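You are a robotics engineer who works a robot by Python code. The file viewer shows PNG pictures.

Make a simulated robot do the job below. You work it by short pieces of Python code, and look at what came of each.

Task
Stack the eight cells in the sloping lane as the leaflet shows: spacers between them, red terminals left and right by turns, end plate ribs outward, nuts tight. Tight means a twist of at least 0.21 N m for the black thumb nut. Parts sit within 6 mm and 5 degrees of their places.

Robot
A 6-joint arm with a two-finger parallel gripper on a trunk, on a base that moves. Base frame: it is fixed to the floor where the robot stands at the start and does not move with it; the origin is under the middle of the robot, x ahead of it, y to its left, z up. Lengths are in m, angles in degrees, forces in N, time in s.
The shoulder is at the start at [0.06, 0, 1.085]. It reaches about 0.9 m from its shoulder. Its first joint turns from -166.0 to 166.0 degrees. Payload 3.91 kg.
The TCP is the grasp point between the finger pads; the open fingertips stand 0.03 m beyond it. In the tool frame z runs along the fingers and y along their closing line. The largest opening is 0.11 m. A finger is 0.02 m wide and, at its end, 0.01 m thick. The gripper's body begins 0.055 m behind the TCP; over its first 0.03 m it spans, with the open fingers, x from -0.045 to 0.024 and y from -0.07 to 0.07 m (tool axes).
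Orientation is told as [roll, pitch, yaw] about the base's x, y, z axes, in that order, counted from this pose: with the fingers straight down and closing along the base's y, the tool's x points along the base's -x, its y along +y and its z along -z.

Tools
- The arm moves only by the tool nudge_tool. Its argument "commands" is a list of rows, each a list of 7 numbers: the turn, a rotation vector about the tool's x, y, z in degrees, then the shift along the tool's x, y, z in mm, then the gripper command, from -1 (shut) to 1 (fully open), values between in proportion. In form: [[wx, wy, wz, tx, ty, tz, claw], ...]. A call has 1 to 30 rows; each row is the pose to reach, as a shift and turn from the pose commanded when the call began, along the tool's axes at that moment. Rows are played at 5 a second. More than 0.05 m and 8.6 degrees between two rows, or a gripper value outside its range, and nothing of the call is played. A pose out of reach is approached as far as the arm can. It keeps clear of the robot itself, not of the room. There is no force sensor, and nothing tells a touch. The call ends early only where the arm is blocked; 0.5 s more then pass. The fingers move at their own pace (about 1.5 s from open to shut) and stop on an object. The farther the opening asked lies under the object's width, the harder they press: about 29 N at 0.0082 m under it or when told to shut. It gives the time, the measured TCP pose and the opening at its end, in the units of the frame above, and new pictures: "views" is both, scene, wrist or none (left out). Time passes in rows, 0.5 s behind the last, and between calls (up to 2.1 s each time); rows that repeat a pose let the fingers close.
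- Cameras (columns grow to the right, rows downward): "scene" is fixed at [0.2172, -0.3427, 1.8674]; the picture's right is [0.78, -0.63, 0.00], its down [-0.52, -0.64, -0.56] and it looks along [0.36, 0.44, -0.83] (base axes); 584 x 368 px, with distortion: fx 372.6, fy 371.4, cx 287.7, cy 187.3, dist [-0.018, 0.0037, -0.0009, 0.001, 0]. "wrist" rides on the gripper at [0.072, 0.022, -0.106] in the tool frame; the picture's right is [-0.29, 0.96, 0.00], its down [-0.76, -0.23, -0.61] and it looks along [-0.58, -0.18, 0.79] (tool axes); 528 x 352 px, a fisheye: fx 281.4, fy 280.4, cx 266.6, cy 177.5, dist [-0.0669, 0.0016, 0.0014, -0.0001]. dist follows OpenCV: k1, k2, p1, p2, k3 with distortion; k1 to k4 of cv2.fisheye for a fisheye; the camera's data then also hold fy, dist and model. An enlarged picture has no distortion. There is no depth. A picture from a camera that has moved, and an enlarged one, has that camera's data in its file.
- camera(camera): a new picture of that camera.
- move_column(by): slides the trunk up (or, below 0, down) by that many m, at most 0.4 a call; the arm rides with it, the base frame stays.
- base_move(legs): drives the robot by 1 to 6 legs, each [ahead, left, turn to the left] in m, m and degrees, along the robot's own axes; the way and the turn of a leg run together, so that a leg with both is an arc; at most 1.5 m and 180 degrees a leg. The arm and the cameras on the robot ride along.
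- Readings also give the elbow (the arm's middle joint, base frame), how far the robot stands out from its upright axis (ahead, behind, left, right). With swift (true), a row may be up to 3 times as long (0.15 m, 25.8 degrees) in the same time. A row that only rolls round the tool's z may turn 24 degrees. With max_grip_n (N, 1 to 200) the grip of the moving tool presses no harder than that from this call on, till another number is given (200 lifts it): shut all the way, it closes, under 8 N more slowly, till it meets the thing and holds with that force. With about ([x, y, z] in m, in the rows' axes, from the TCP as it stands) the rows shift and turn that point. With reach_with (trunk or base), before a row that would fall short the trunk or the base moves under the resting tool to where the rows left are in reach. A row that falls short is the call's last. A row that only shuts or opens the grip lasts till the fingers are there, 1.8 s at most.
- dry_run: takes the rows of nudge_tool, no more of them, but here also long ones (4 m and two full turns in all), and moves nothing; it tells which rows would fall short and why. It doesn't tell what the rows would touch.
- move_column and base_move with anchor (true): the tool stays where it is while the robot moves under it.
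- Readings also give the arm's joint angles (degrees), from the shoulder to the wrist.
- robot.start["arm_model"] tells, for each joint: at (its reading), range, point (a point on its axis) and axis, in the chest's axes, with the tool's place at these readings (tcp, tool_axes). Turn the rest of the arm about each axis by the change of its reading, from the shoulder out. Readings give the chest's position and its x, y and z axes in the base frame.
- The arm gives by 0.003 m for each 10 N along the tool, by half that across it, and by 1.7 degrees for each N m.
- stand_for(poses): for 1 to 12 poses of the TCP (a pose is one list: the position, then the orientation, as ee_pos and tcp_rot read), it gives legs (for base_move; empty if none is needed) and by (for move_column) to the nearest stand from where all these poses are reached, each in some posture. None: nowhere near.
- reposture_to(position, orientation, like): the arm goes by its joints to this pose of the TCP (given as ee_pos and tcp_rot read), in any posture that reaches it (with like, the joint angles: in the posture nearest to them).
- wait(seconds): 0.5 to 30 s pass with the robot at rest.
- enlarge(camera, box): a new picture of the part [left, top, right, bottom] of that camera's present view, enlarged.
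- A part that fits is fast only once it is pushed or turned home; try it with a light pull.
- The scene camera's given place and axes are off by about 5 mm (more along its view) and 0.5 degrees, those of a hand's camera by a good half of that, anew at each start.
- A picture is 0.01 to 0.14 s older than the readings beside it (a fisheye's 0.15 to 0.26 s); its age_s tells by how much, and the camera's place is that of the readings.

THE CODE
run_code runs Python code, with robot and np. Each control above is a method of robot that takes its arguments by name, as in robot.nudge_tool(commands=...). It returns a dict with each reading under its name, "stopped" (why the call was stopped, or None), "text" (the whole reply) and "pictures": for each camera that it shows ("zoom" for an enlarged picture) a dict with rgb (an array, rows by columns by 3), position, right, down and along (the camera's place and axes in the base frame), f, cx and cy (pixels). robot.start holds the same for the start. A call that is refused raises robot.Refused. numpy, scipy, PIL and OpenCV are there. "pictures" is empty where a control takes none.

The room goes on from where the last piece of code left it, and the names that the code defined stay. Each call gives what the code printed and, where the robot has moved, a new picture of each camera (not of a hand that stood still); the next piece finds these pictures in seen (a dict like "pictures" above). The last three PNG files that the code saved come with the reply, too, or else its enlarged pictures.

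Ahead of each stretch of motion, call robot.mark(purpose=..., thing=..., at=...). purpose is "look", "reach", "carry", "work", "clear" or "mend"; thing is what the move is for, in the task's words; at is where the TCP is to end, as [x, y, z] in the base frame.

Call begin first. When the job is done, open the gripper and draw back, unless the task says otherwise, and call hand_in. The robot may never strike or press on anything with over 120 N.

Request:
begin()

```text
The code runs in /workdir/runs/start0.
time_s: 0.0
ee_pos: [0.2766, 0.1707, 1.3146]
tcp_rot: [0.1, -0.1, 0.0]
width: 0.1101
joint angles: [-38.1, -3.7, 0.0, 75.9, 0.0, 107.7, 38.1]
elbow: [0.0174, -0.0301, 1.4477]
trunk travel left (down, up): [-0.525, 0.065]
robot x, y, heading: [-0.0001, 0.0029, 0.0]
stands out: [0.331, 0.296, 0.296, 0.296]
chest position: [0.0005, 0.0016, 1.0845]
chest axes: [[1.0, 0.0, 0.0], [0.0, 1.0, -0.0007], [0.0, 0.0007, 1.0]]
at 0 s; pictures: scene, wrist
```

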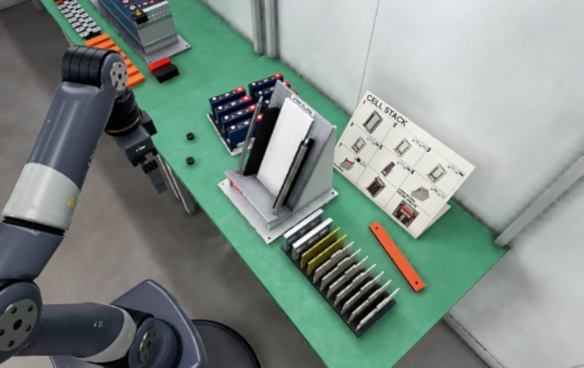

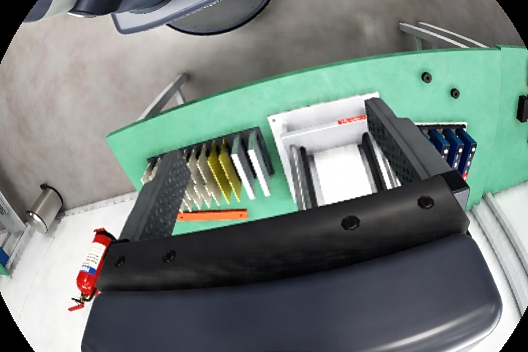

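```python
import numpy as np
from PIL import Image
print(robot.start.keys())
print(robot.start['arm_model'])
for k,v in robot.start['pictures'].items():
    print(k,{a:b for a,b in v.items() if a!='rgb'})
r=robot.enlarge(camera='scene',box=[330,85,480,245])
Image.fromarray(r['pictures']['zoom']['rgb']).save('a.png'); print(r['text'])
print({a:b for a,b in r['pictures']['zoom'].items() if a!='rgb'})
r=robot.enlarge(camera='scene',box=[195,65,345,250])
Image.fromarray(r['pictures']['zoom']['rgb']).save('b.png')
r=robot.enlarge(camera='scene',box=[270,200,430,345])
Image.fromarray(r['pictures']['zoom']['rgb']).save('c.png')
```

```text
dict_keys(['stopped', 'text', 'time_s', 'ee_pos', 'tcp_rot', 'width', 'joint angles', 'elbow', 'trunk travel left (down, up)', 'robot x, y, heading', 'stands out', 'chest position', 'chest axes', 'pictures', 'arm_model'])
{'at': [-38.13, -3.68, 0.0, 75.95, 0.0, 107.74, 38.14], 'range': [[-164.0, 164.0], [-84.0, 118.0], [0.0, 0.0], [2.0, 152.0], [-164.0, 164.0], [-115.0, 115.0], [-172.0, 172.0]], 'point': [[0.06, -0.0006, -0.1655], [0.06, -0.0007, 0.0002], [0.0545, -0.0051, 0.1091], [0.0181, -0.0339, 0.3615], [0.1058, 0.035, 0.3657], [0.277, 0.1693, 0.4354], [0.277, 0.1694, 0.3654]], 'axis': [[0.0, 0.0007, -1.0], [-0.6174, 0.7866, 0.0005], [0.0, 0.0, 0.0], [-0.6174, 0.7866, 0.0005], [0.7493, 0.5879, 0.305], [-0.6174, 0.7866, 0.0005], [0.0, 0.0007, -1.0]], 'slides': [False, False, False, False, False, False, False], 'tcp': [0.277, 0.1695, 0.2304], 'tool_axes': [[-1.0, 0.0002, 0.0], [0.0002, 1.0, 0.0007], [0.0, 0.0007, -1.0]]}
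scene {'position': array([ 0.2172, -0.3427,  1.8674]), 'right': array([ 0.7752, -0.6317,  0.    ]), 'down': array([-0.522 , -0.6405, -0.5632]), 'along': array([ 0.3558,  0.4366, -0.8263]), 'f': 372.6, 'cx': 287.7, 'cy': 187.3, 'fy': 371.4, 'dist': array([-0.018 ,  0.0037, -0.0009,  0.001 ,  0.    ]), 'model': 'radial', 'age_s': 0.091}
wrist {'position': array([0.2056, 0.192 , 1.4209]), 'right': array([ 0.2898,  0.9571, -0.0012]), 'down': array([ 0.7594, -0.2292,  0.609 ]), 'along': array([ 0.5825, -0.1774, -0.7932]), 'f': 281.4, 'cx': 266.6, 'cy': 177.5, 'fy': 280.4, 'dist': array([-0.0669,  0.0016,  0.0014, -0.0001]), 'model': 'fisheye', 'age_s': 0.257}
2.31 times; it has an f, cx and cy of its own
{'position': array([ 0.2172, -0.3427,  1.8674]), 'right': array([ 0.7752, -0.6317,  0.    ]), 'down': array([-0.522 , -0.6405, -0.5632]), 'along': array([ 0.3558,  0.4366, -0.8263]), 'f': 860.6, 'cx': 20.3, 'cy': 237.8, 'age_s': 0.091}
at 0 s; pictures: a.png, b.png, c.png
```

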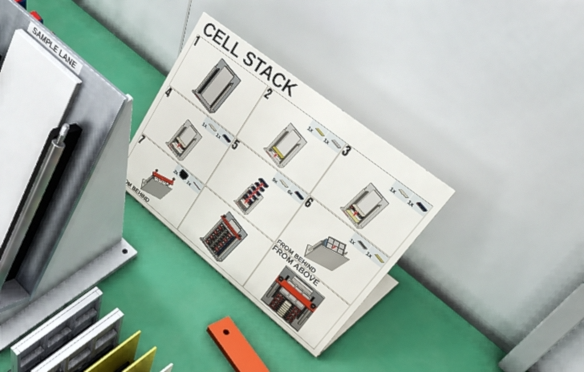

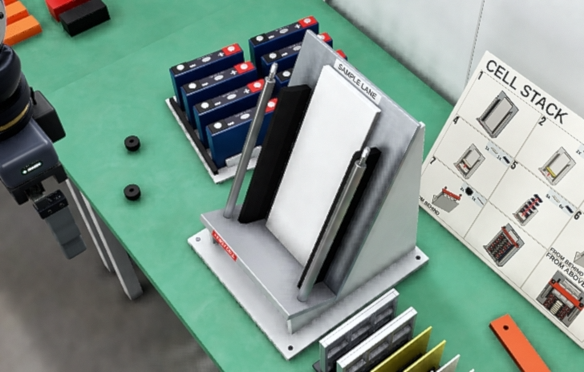

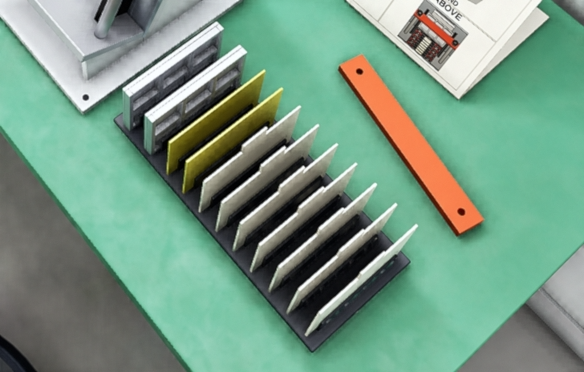

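```python
def zoom(cam,box,name,up=1):
    r=robot.enlarge(camera=cam,box=box)
    p=r['pictures']['zoom']
    im=Image.fromarray(p['rgb'])
    if up!=1: im=im.resize((int(im.width*up),int(im.height*up)),Image.LANCZOS)
    im.save(name); return p
zoom('scene',[345,100,425,160],'a.png',2)
zoom('scene',[335,140,415,200],'b.png',2)
zoom('scene',[385,150,470,235],'c.png',2)
```

```text
at 0 s; pictures: a.png, b.png, c.png
```

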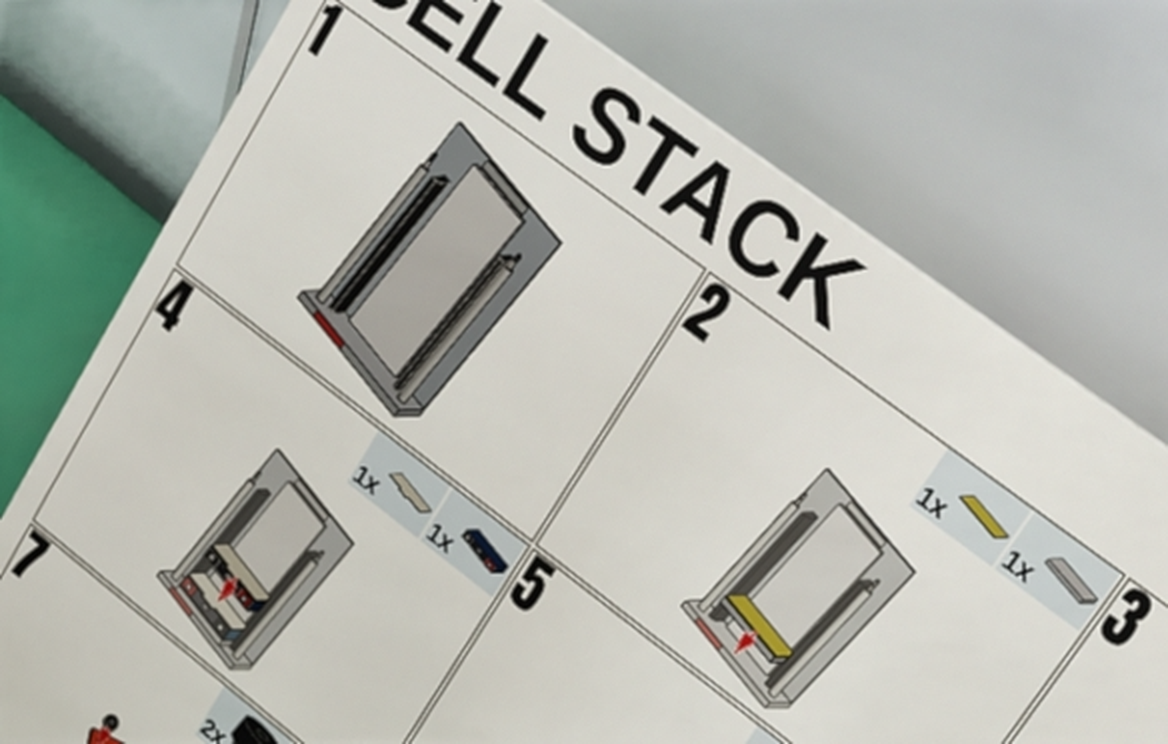

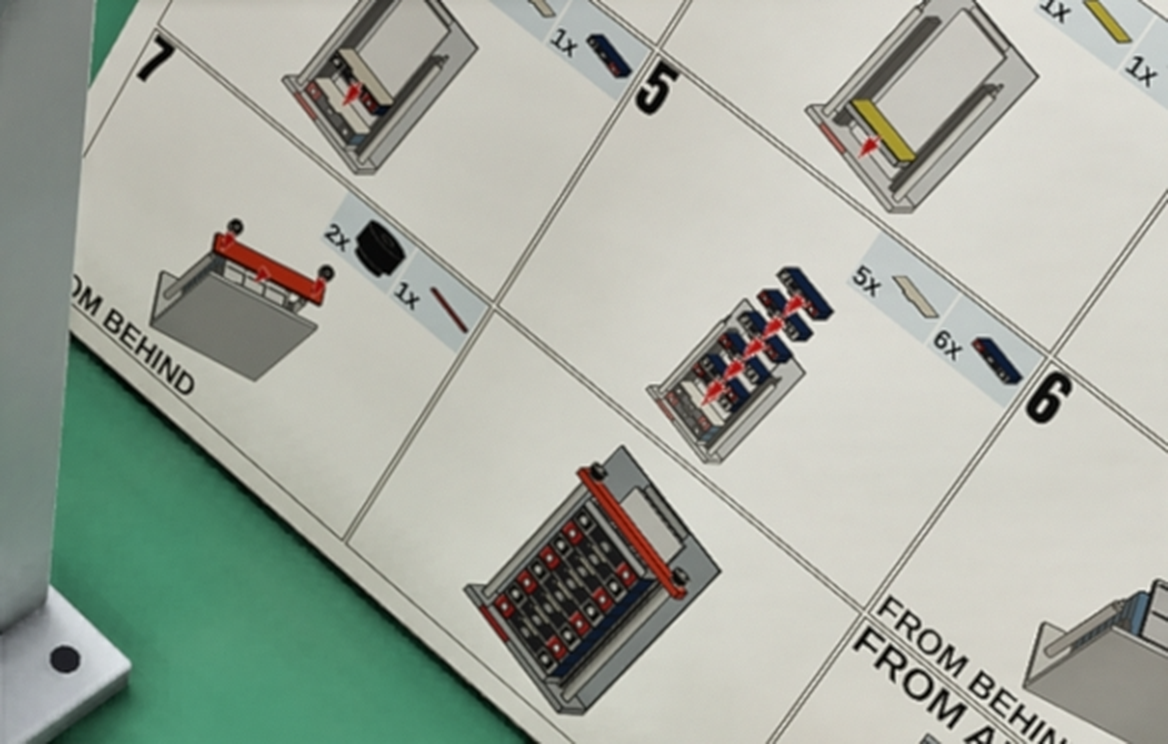

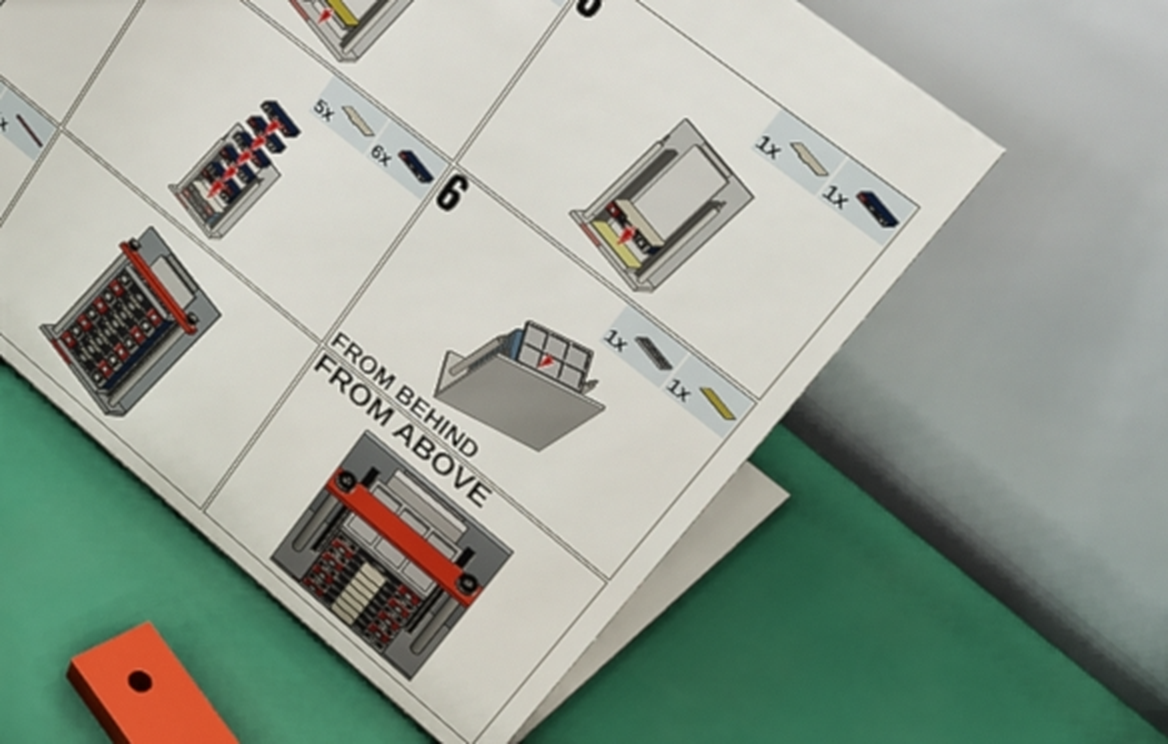

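```python
import cv2
zoom('scene',[345,130,380,162],'a.png',2.5)
zoom('scene',[418,158,458,190],'b.png',2.5)
zoom('scene',[360,172,395,203],'c.png',2.5)
```

```text
at 0 s; pictures: a.png, b.png, c.png
```

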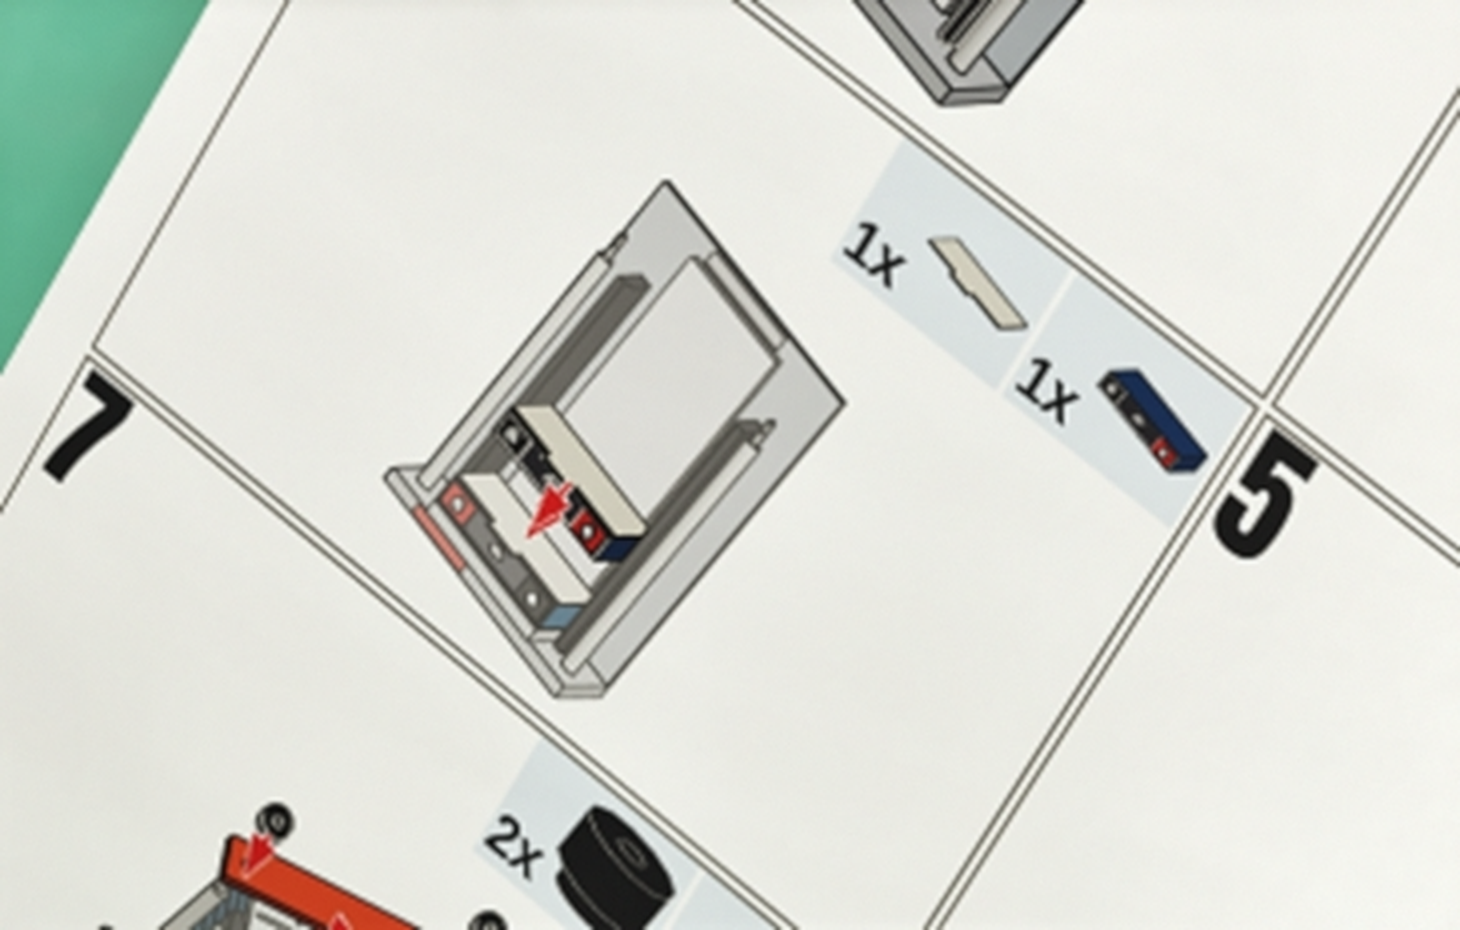

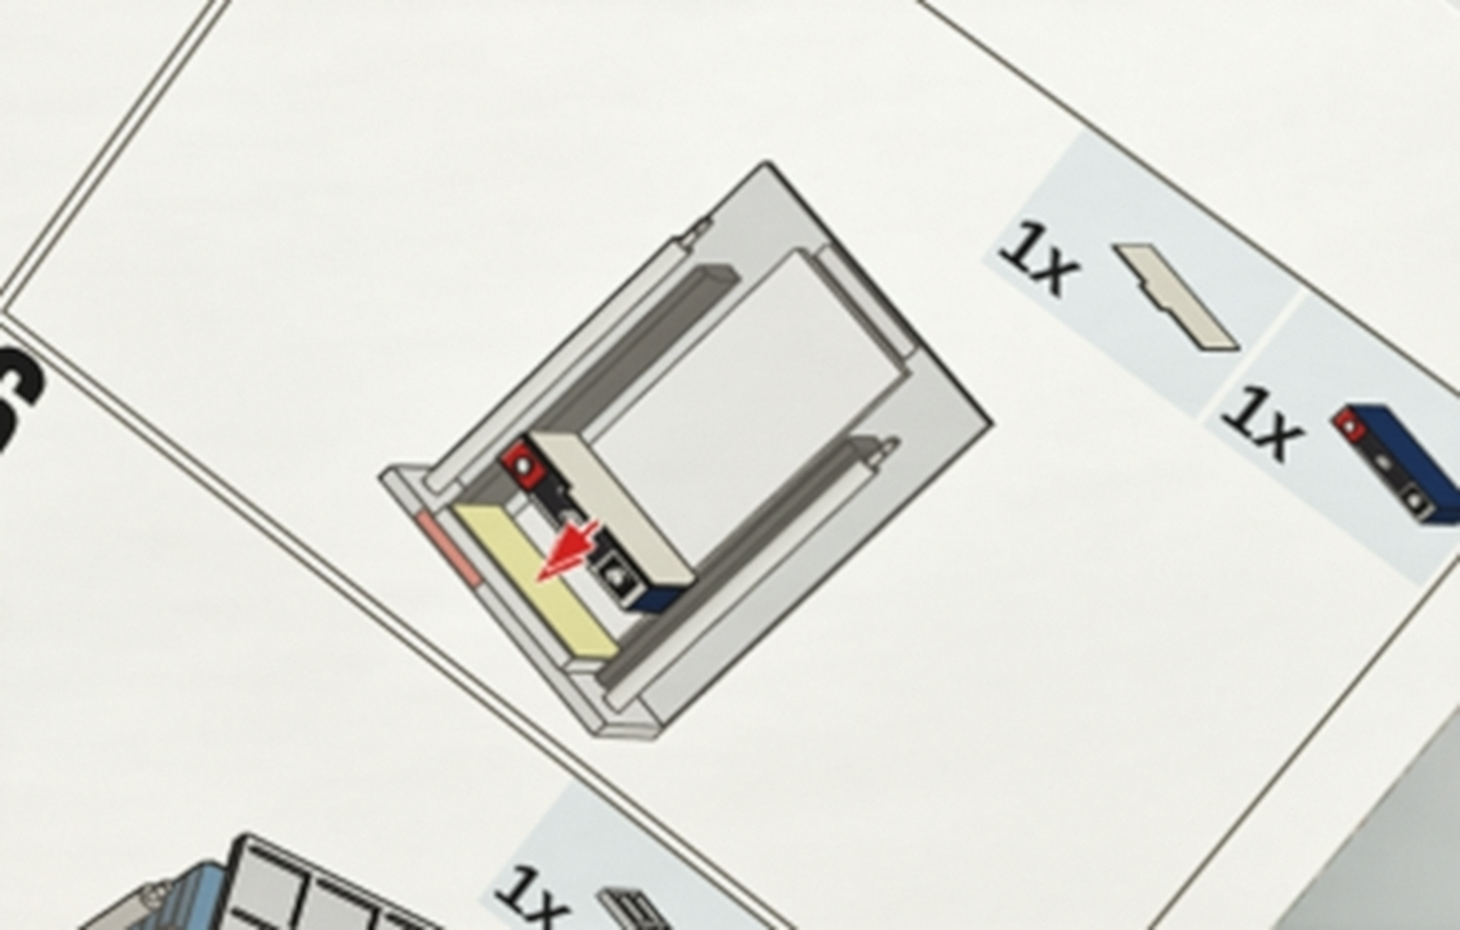

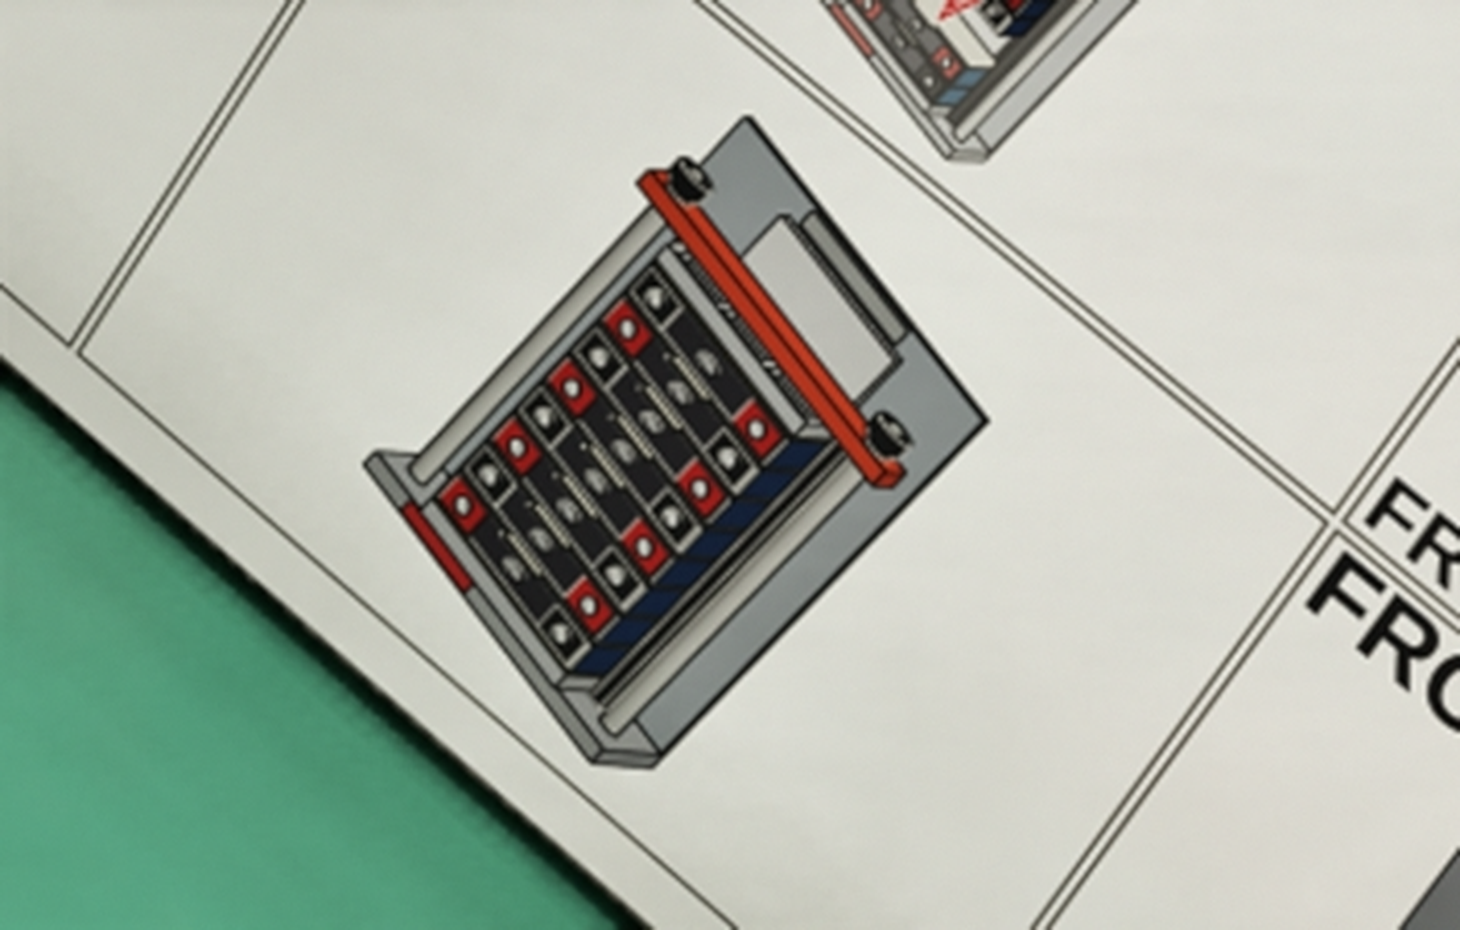

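```python
zoom('scene',[385,133,425,162],'a.png',2.5)
zoom('scene',[372,152,412,182],'b.png',2.5)
zoom('scene',[388,196,425,230],'c.png',2.5)
```

```text
at 0 s; pictures: a.png, b.png, c.png
```

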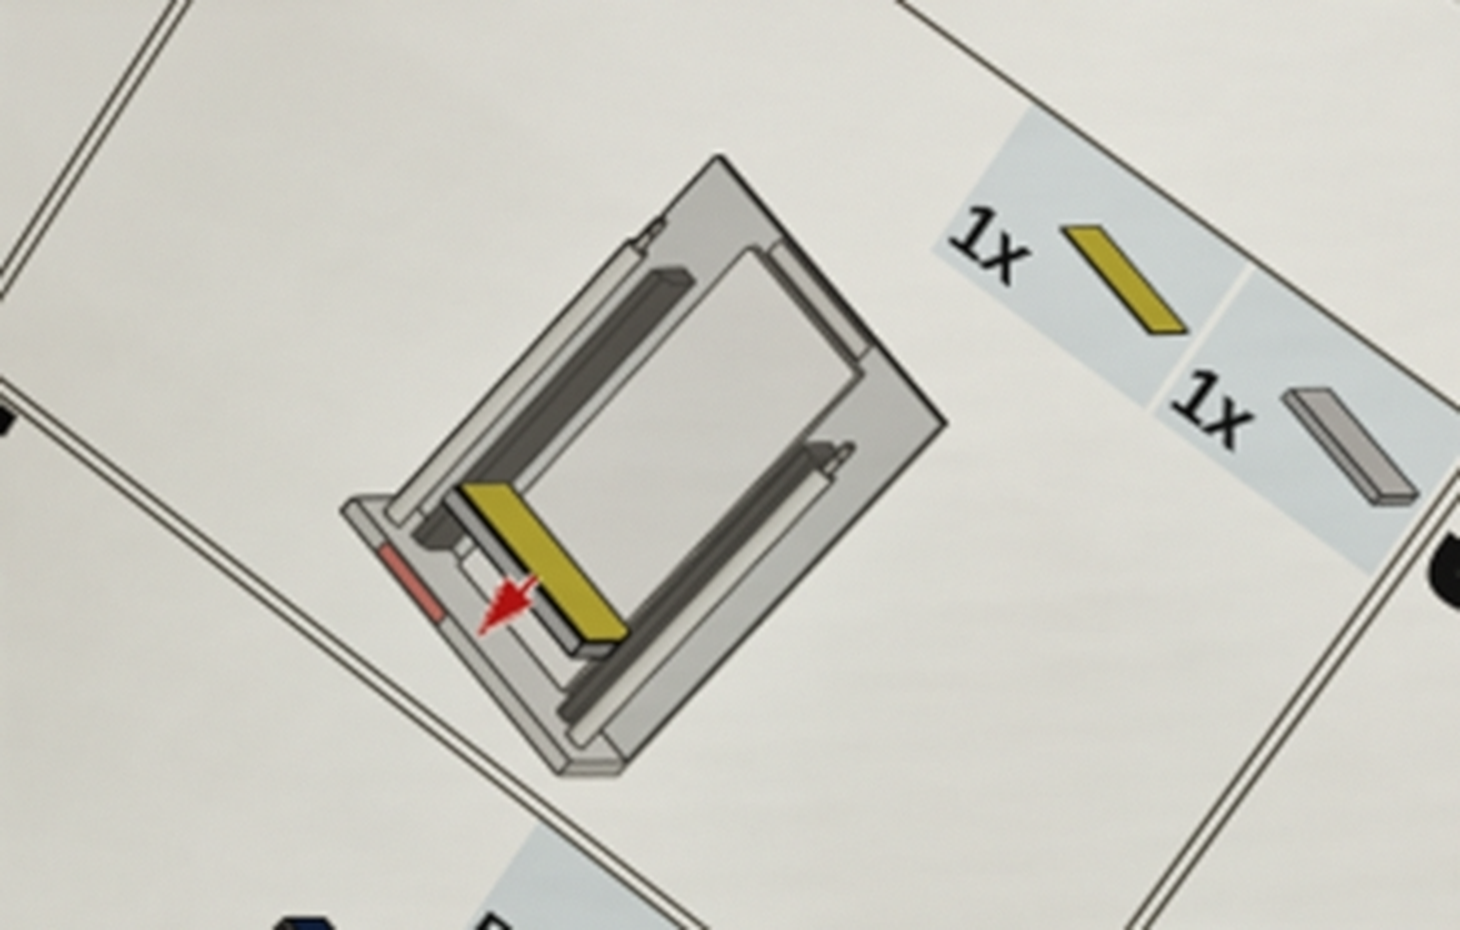

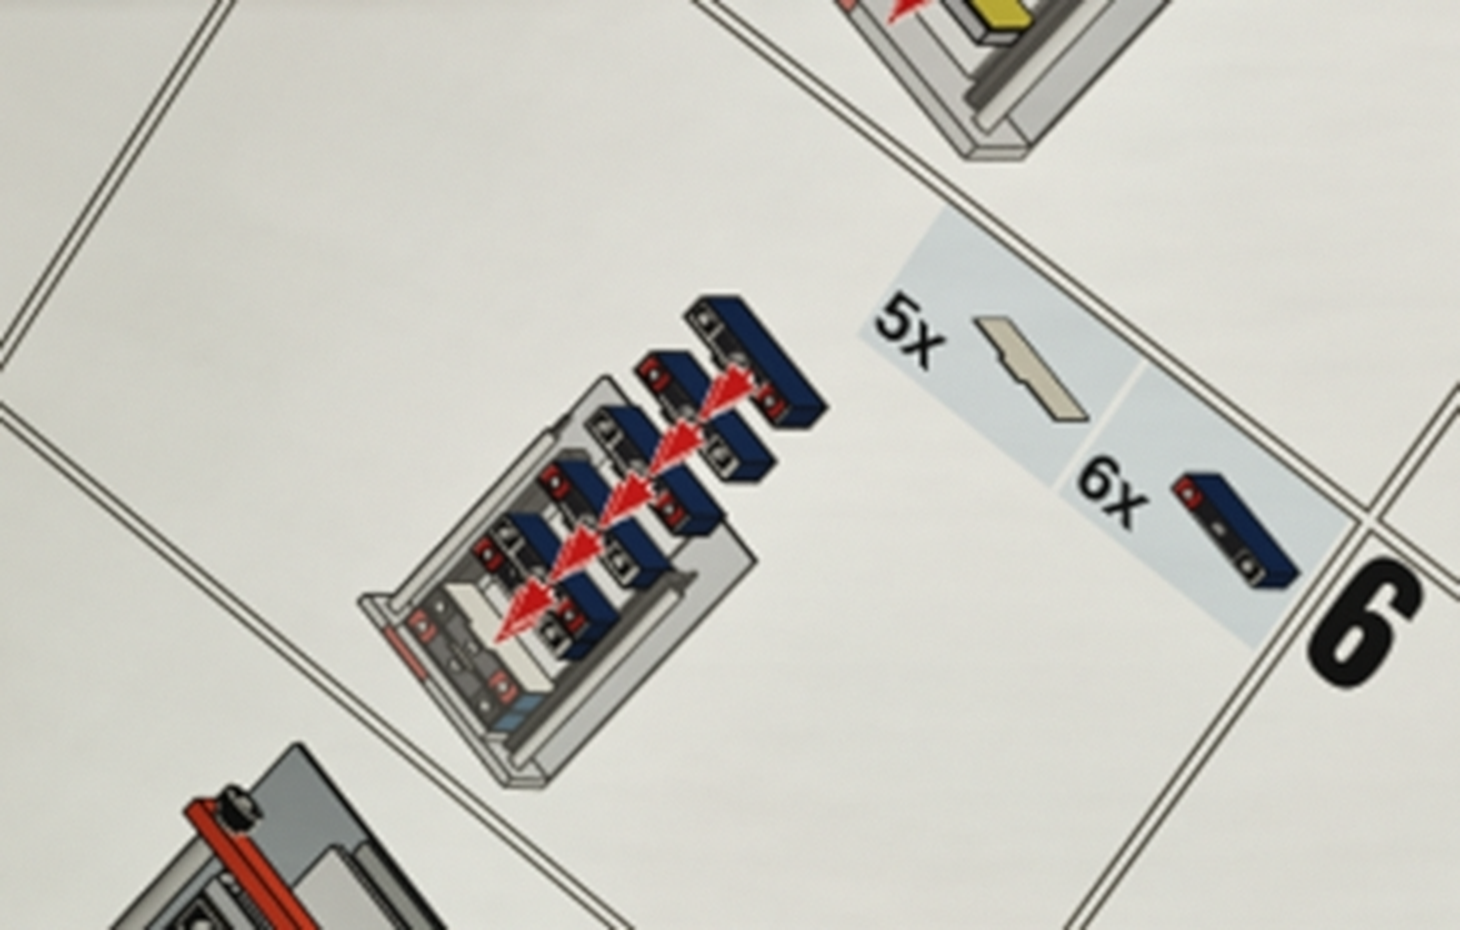

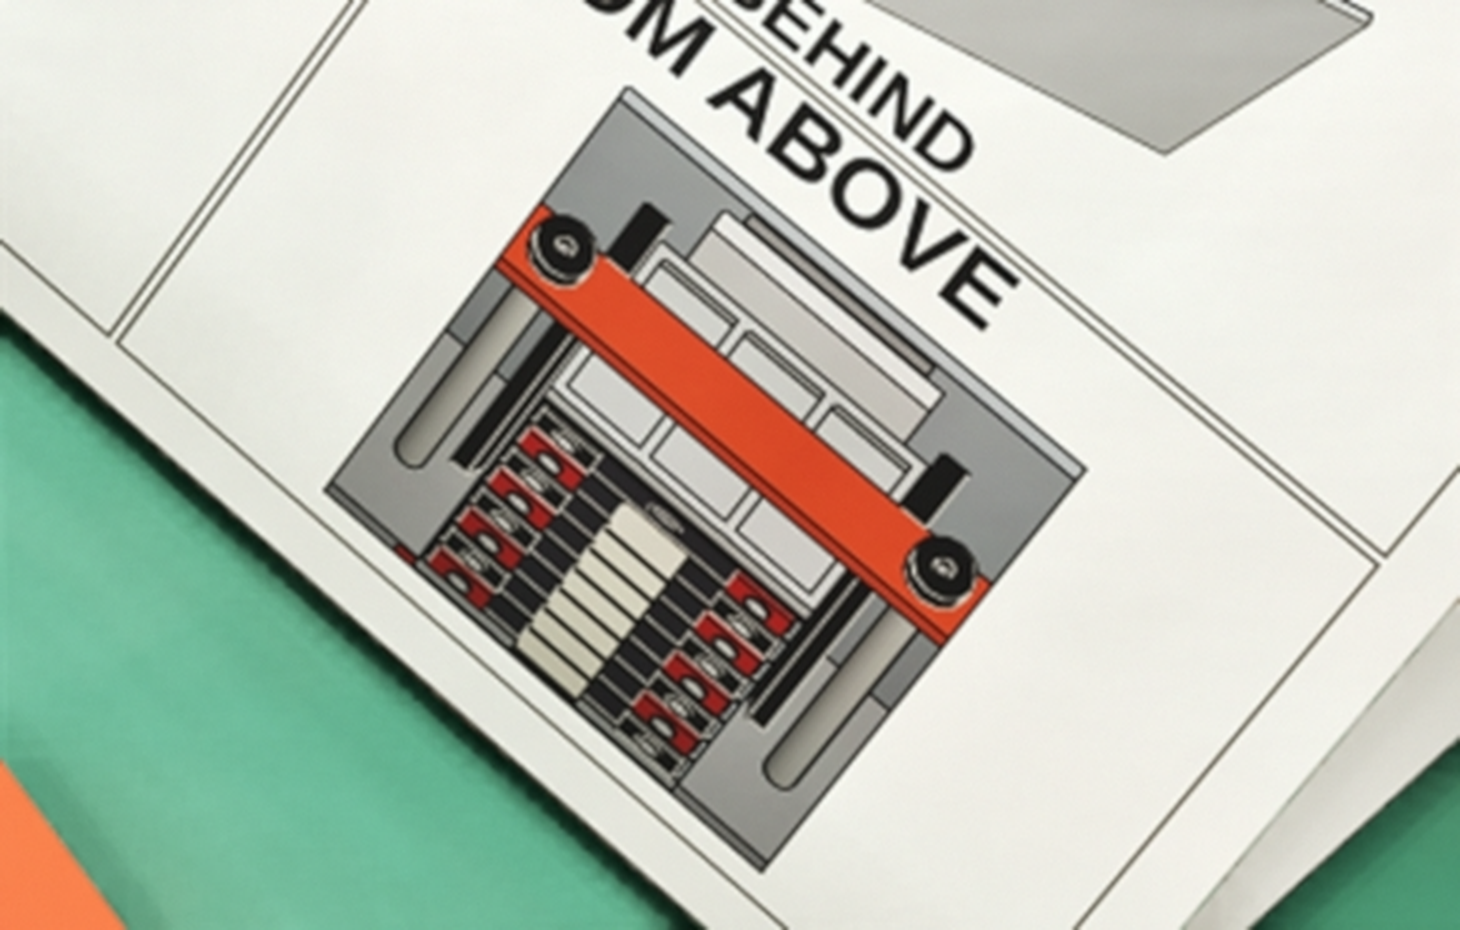

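```python
Z={}
Z['cells']=zoom('scene',[200,68,297,160],'a.png',2.5)
Z['lane_lo']=zoom('scene',[212,150,312,250],'b.png',2.5)
Z['lane_hi']=zoom('scene',[245,75,345,175],'c.png',2.5)
```

```text
at 0 s; pictures: a.png, b.png, c.png
```

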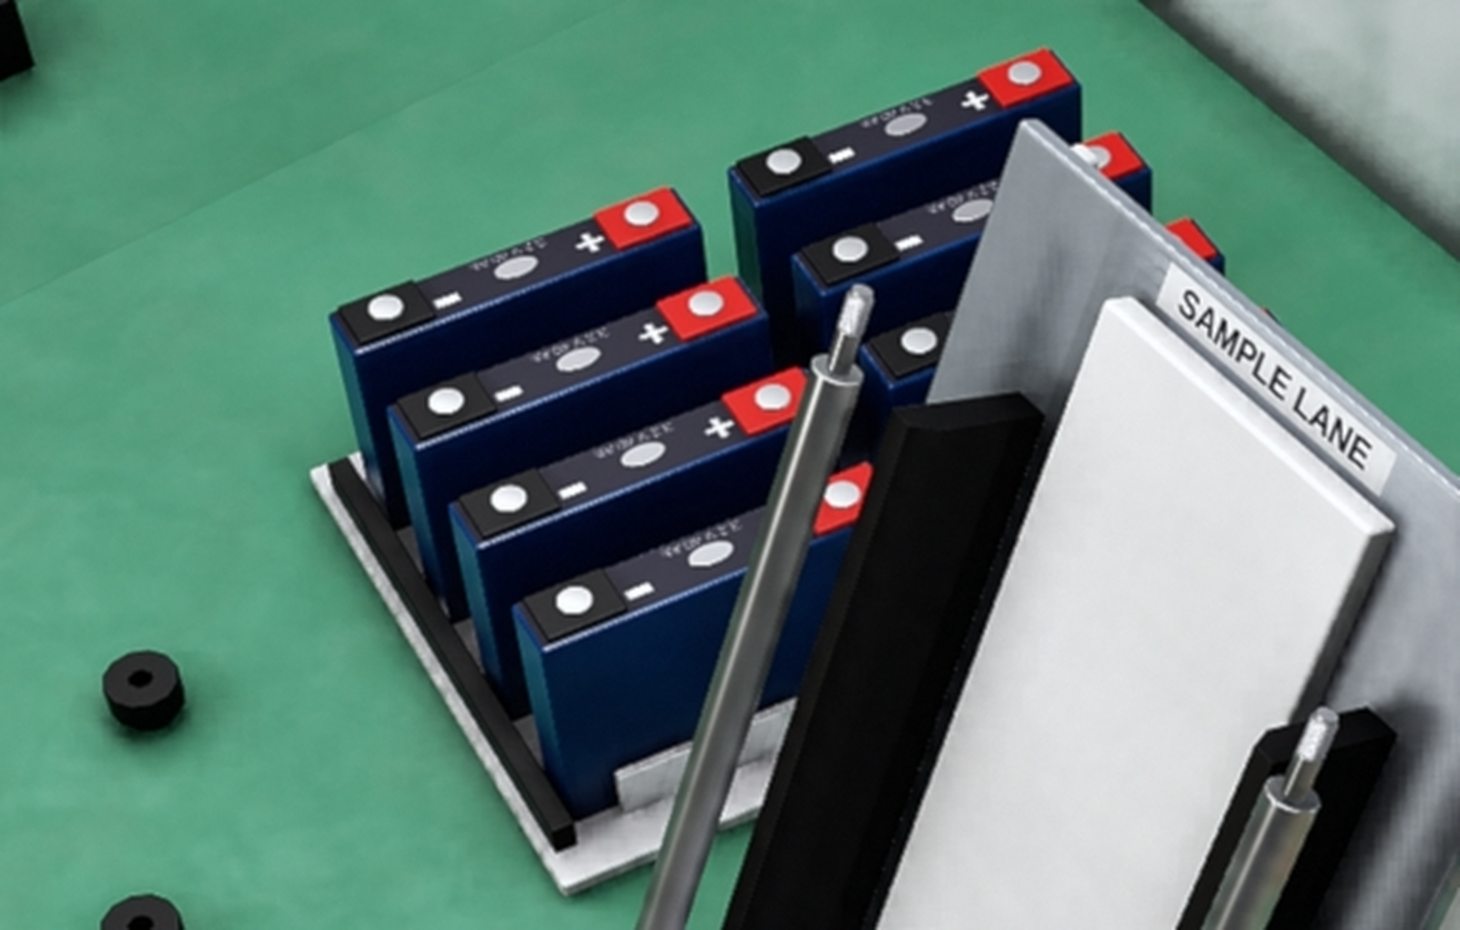

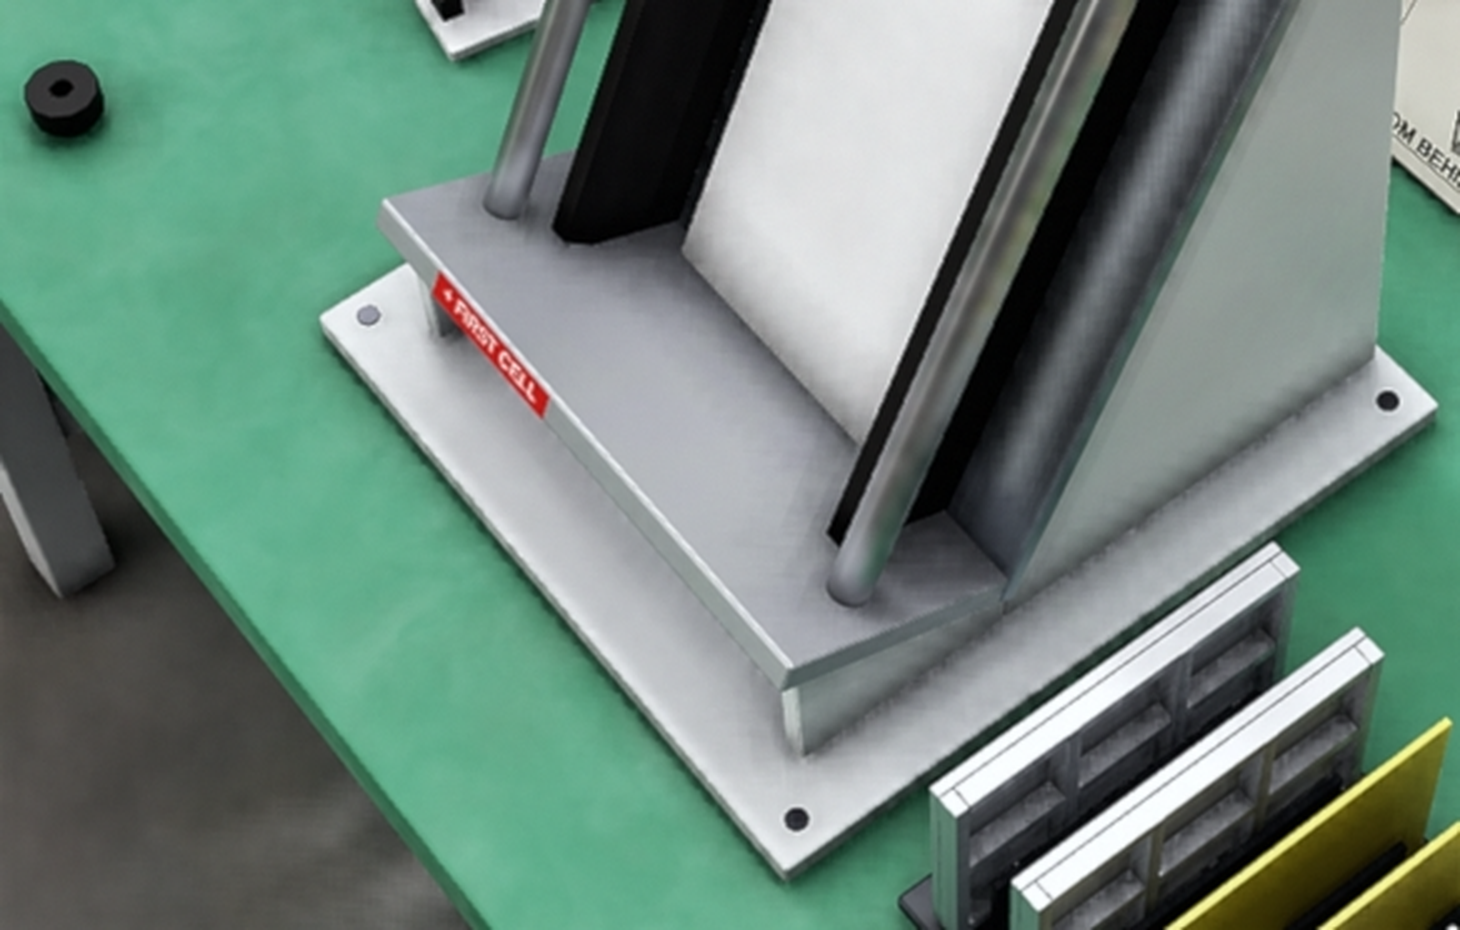

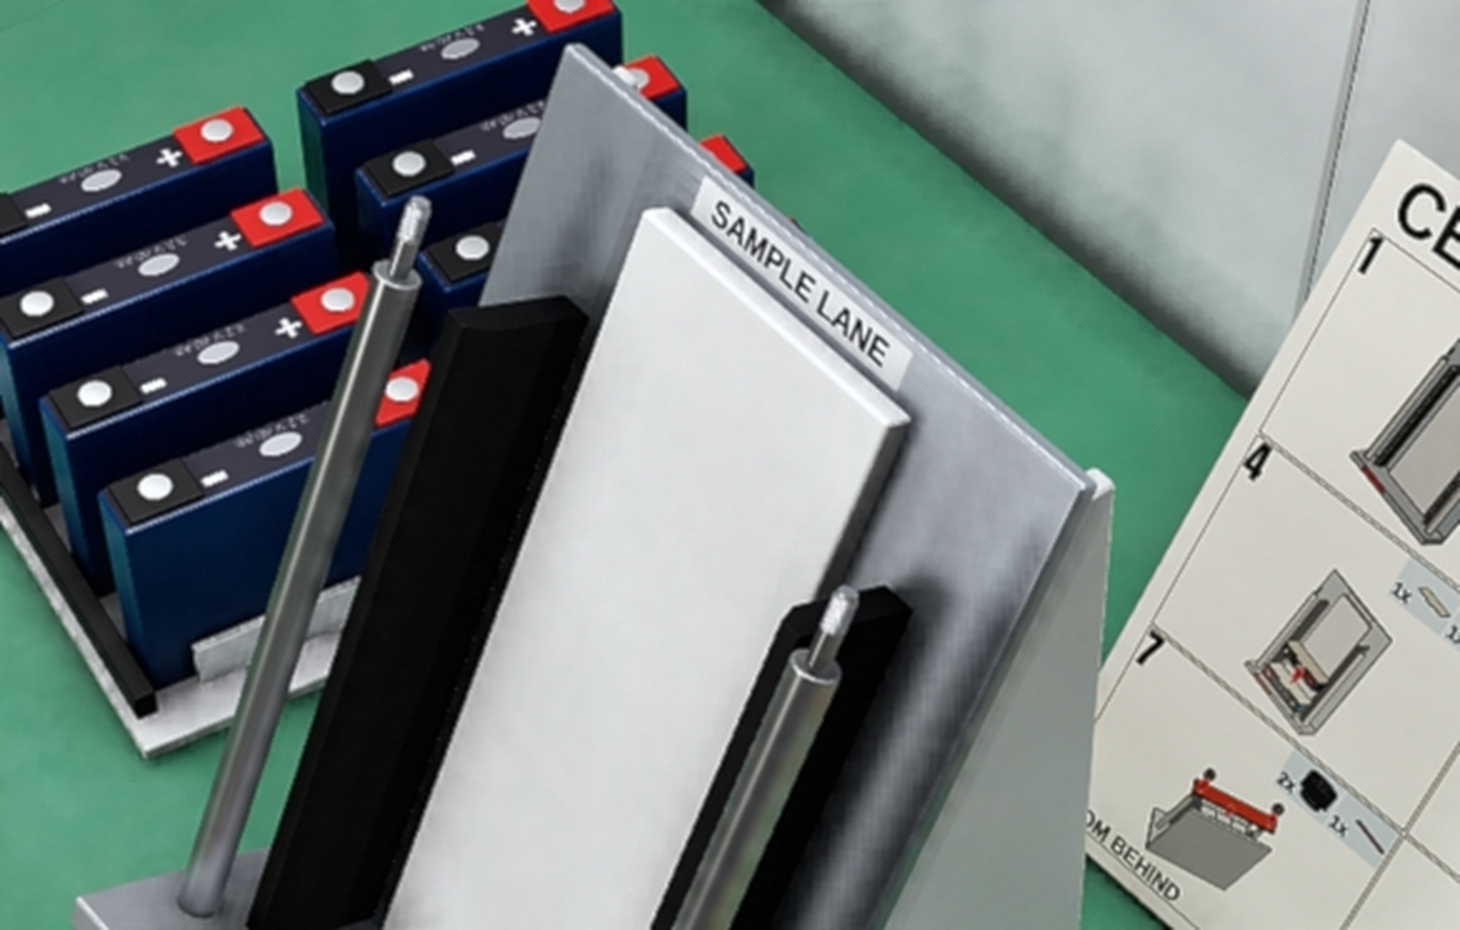

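```python
Z['rack1']=zoom('scene',[275,205,365,285],'a.png',2.5)
Z['rack2']=zoom('scene',[305,240,405,342],'b.png',2.5)
Z['nuts']=zoom('scene',[165,122,215,172],'c.png',2.5)
```

```text
at 0 s; pictures: a.png, b.png, c.png
```

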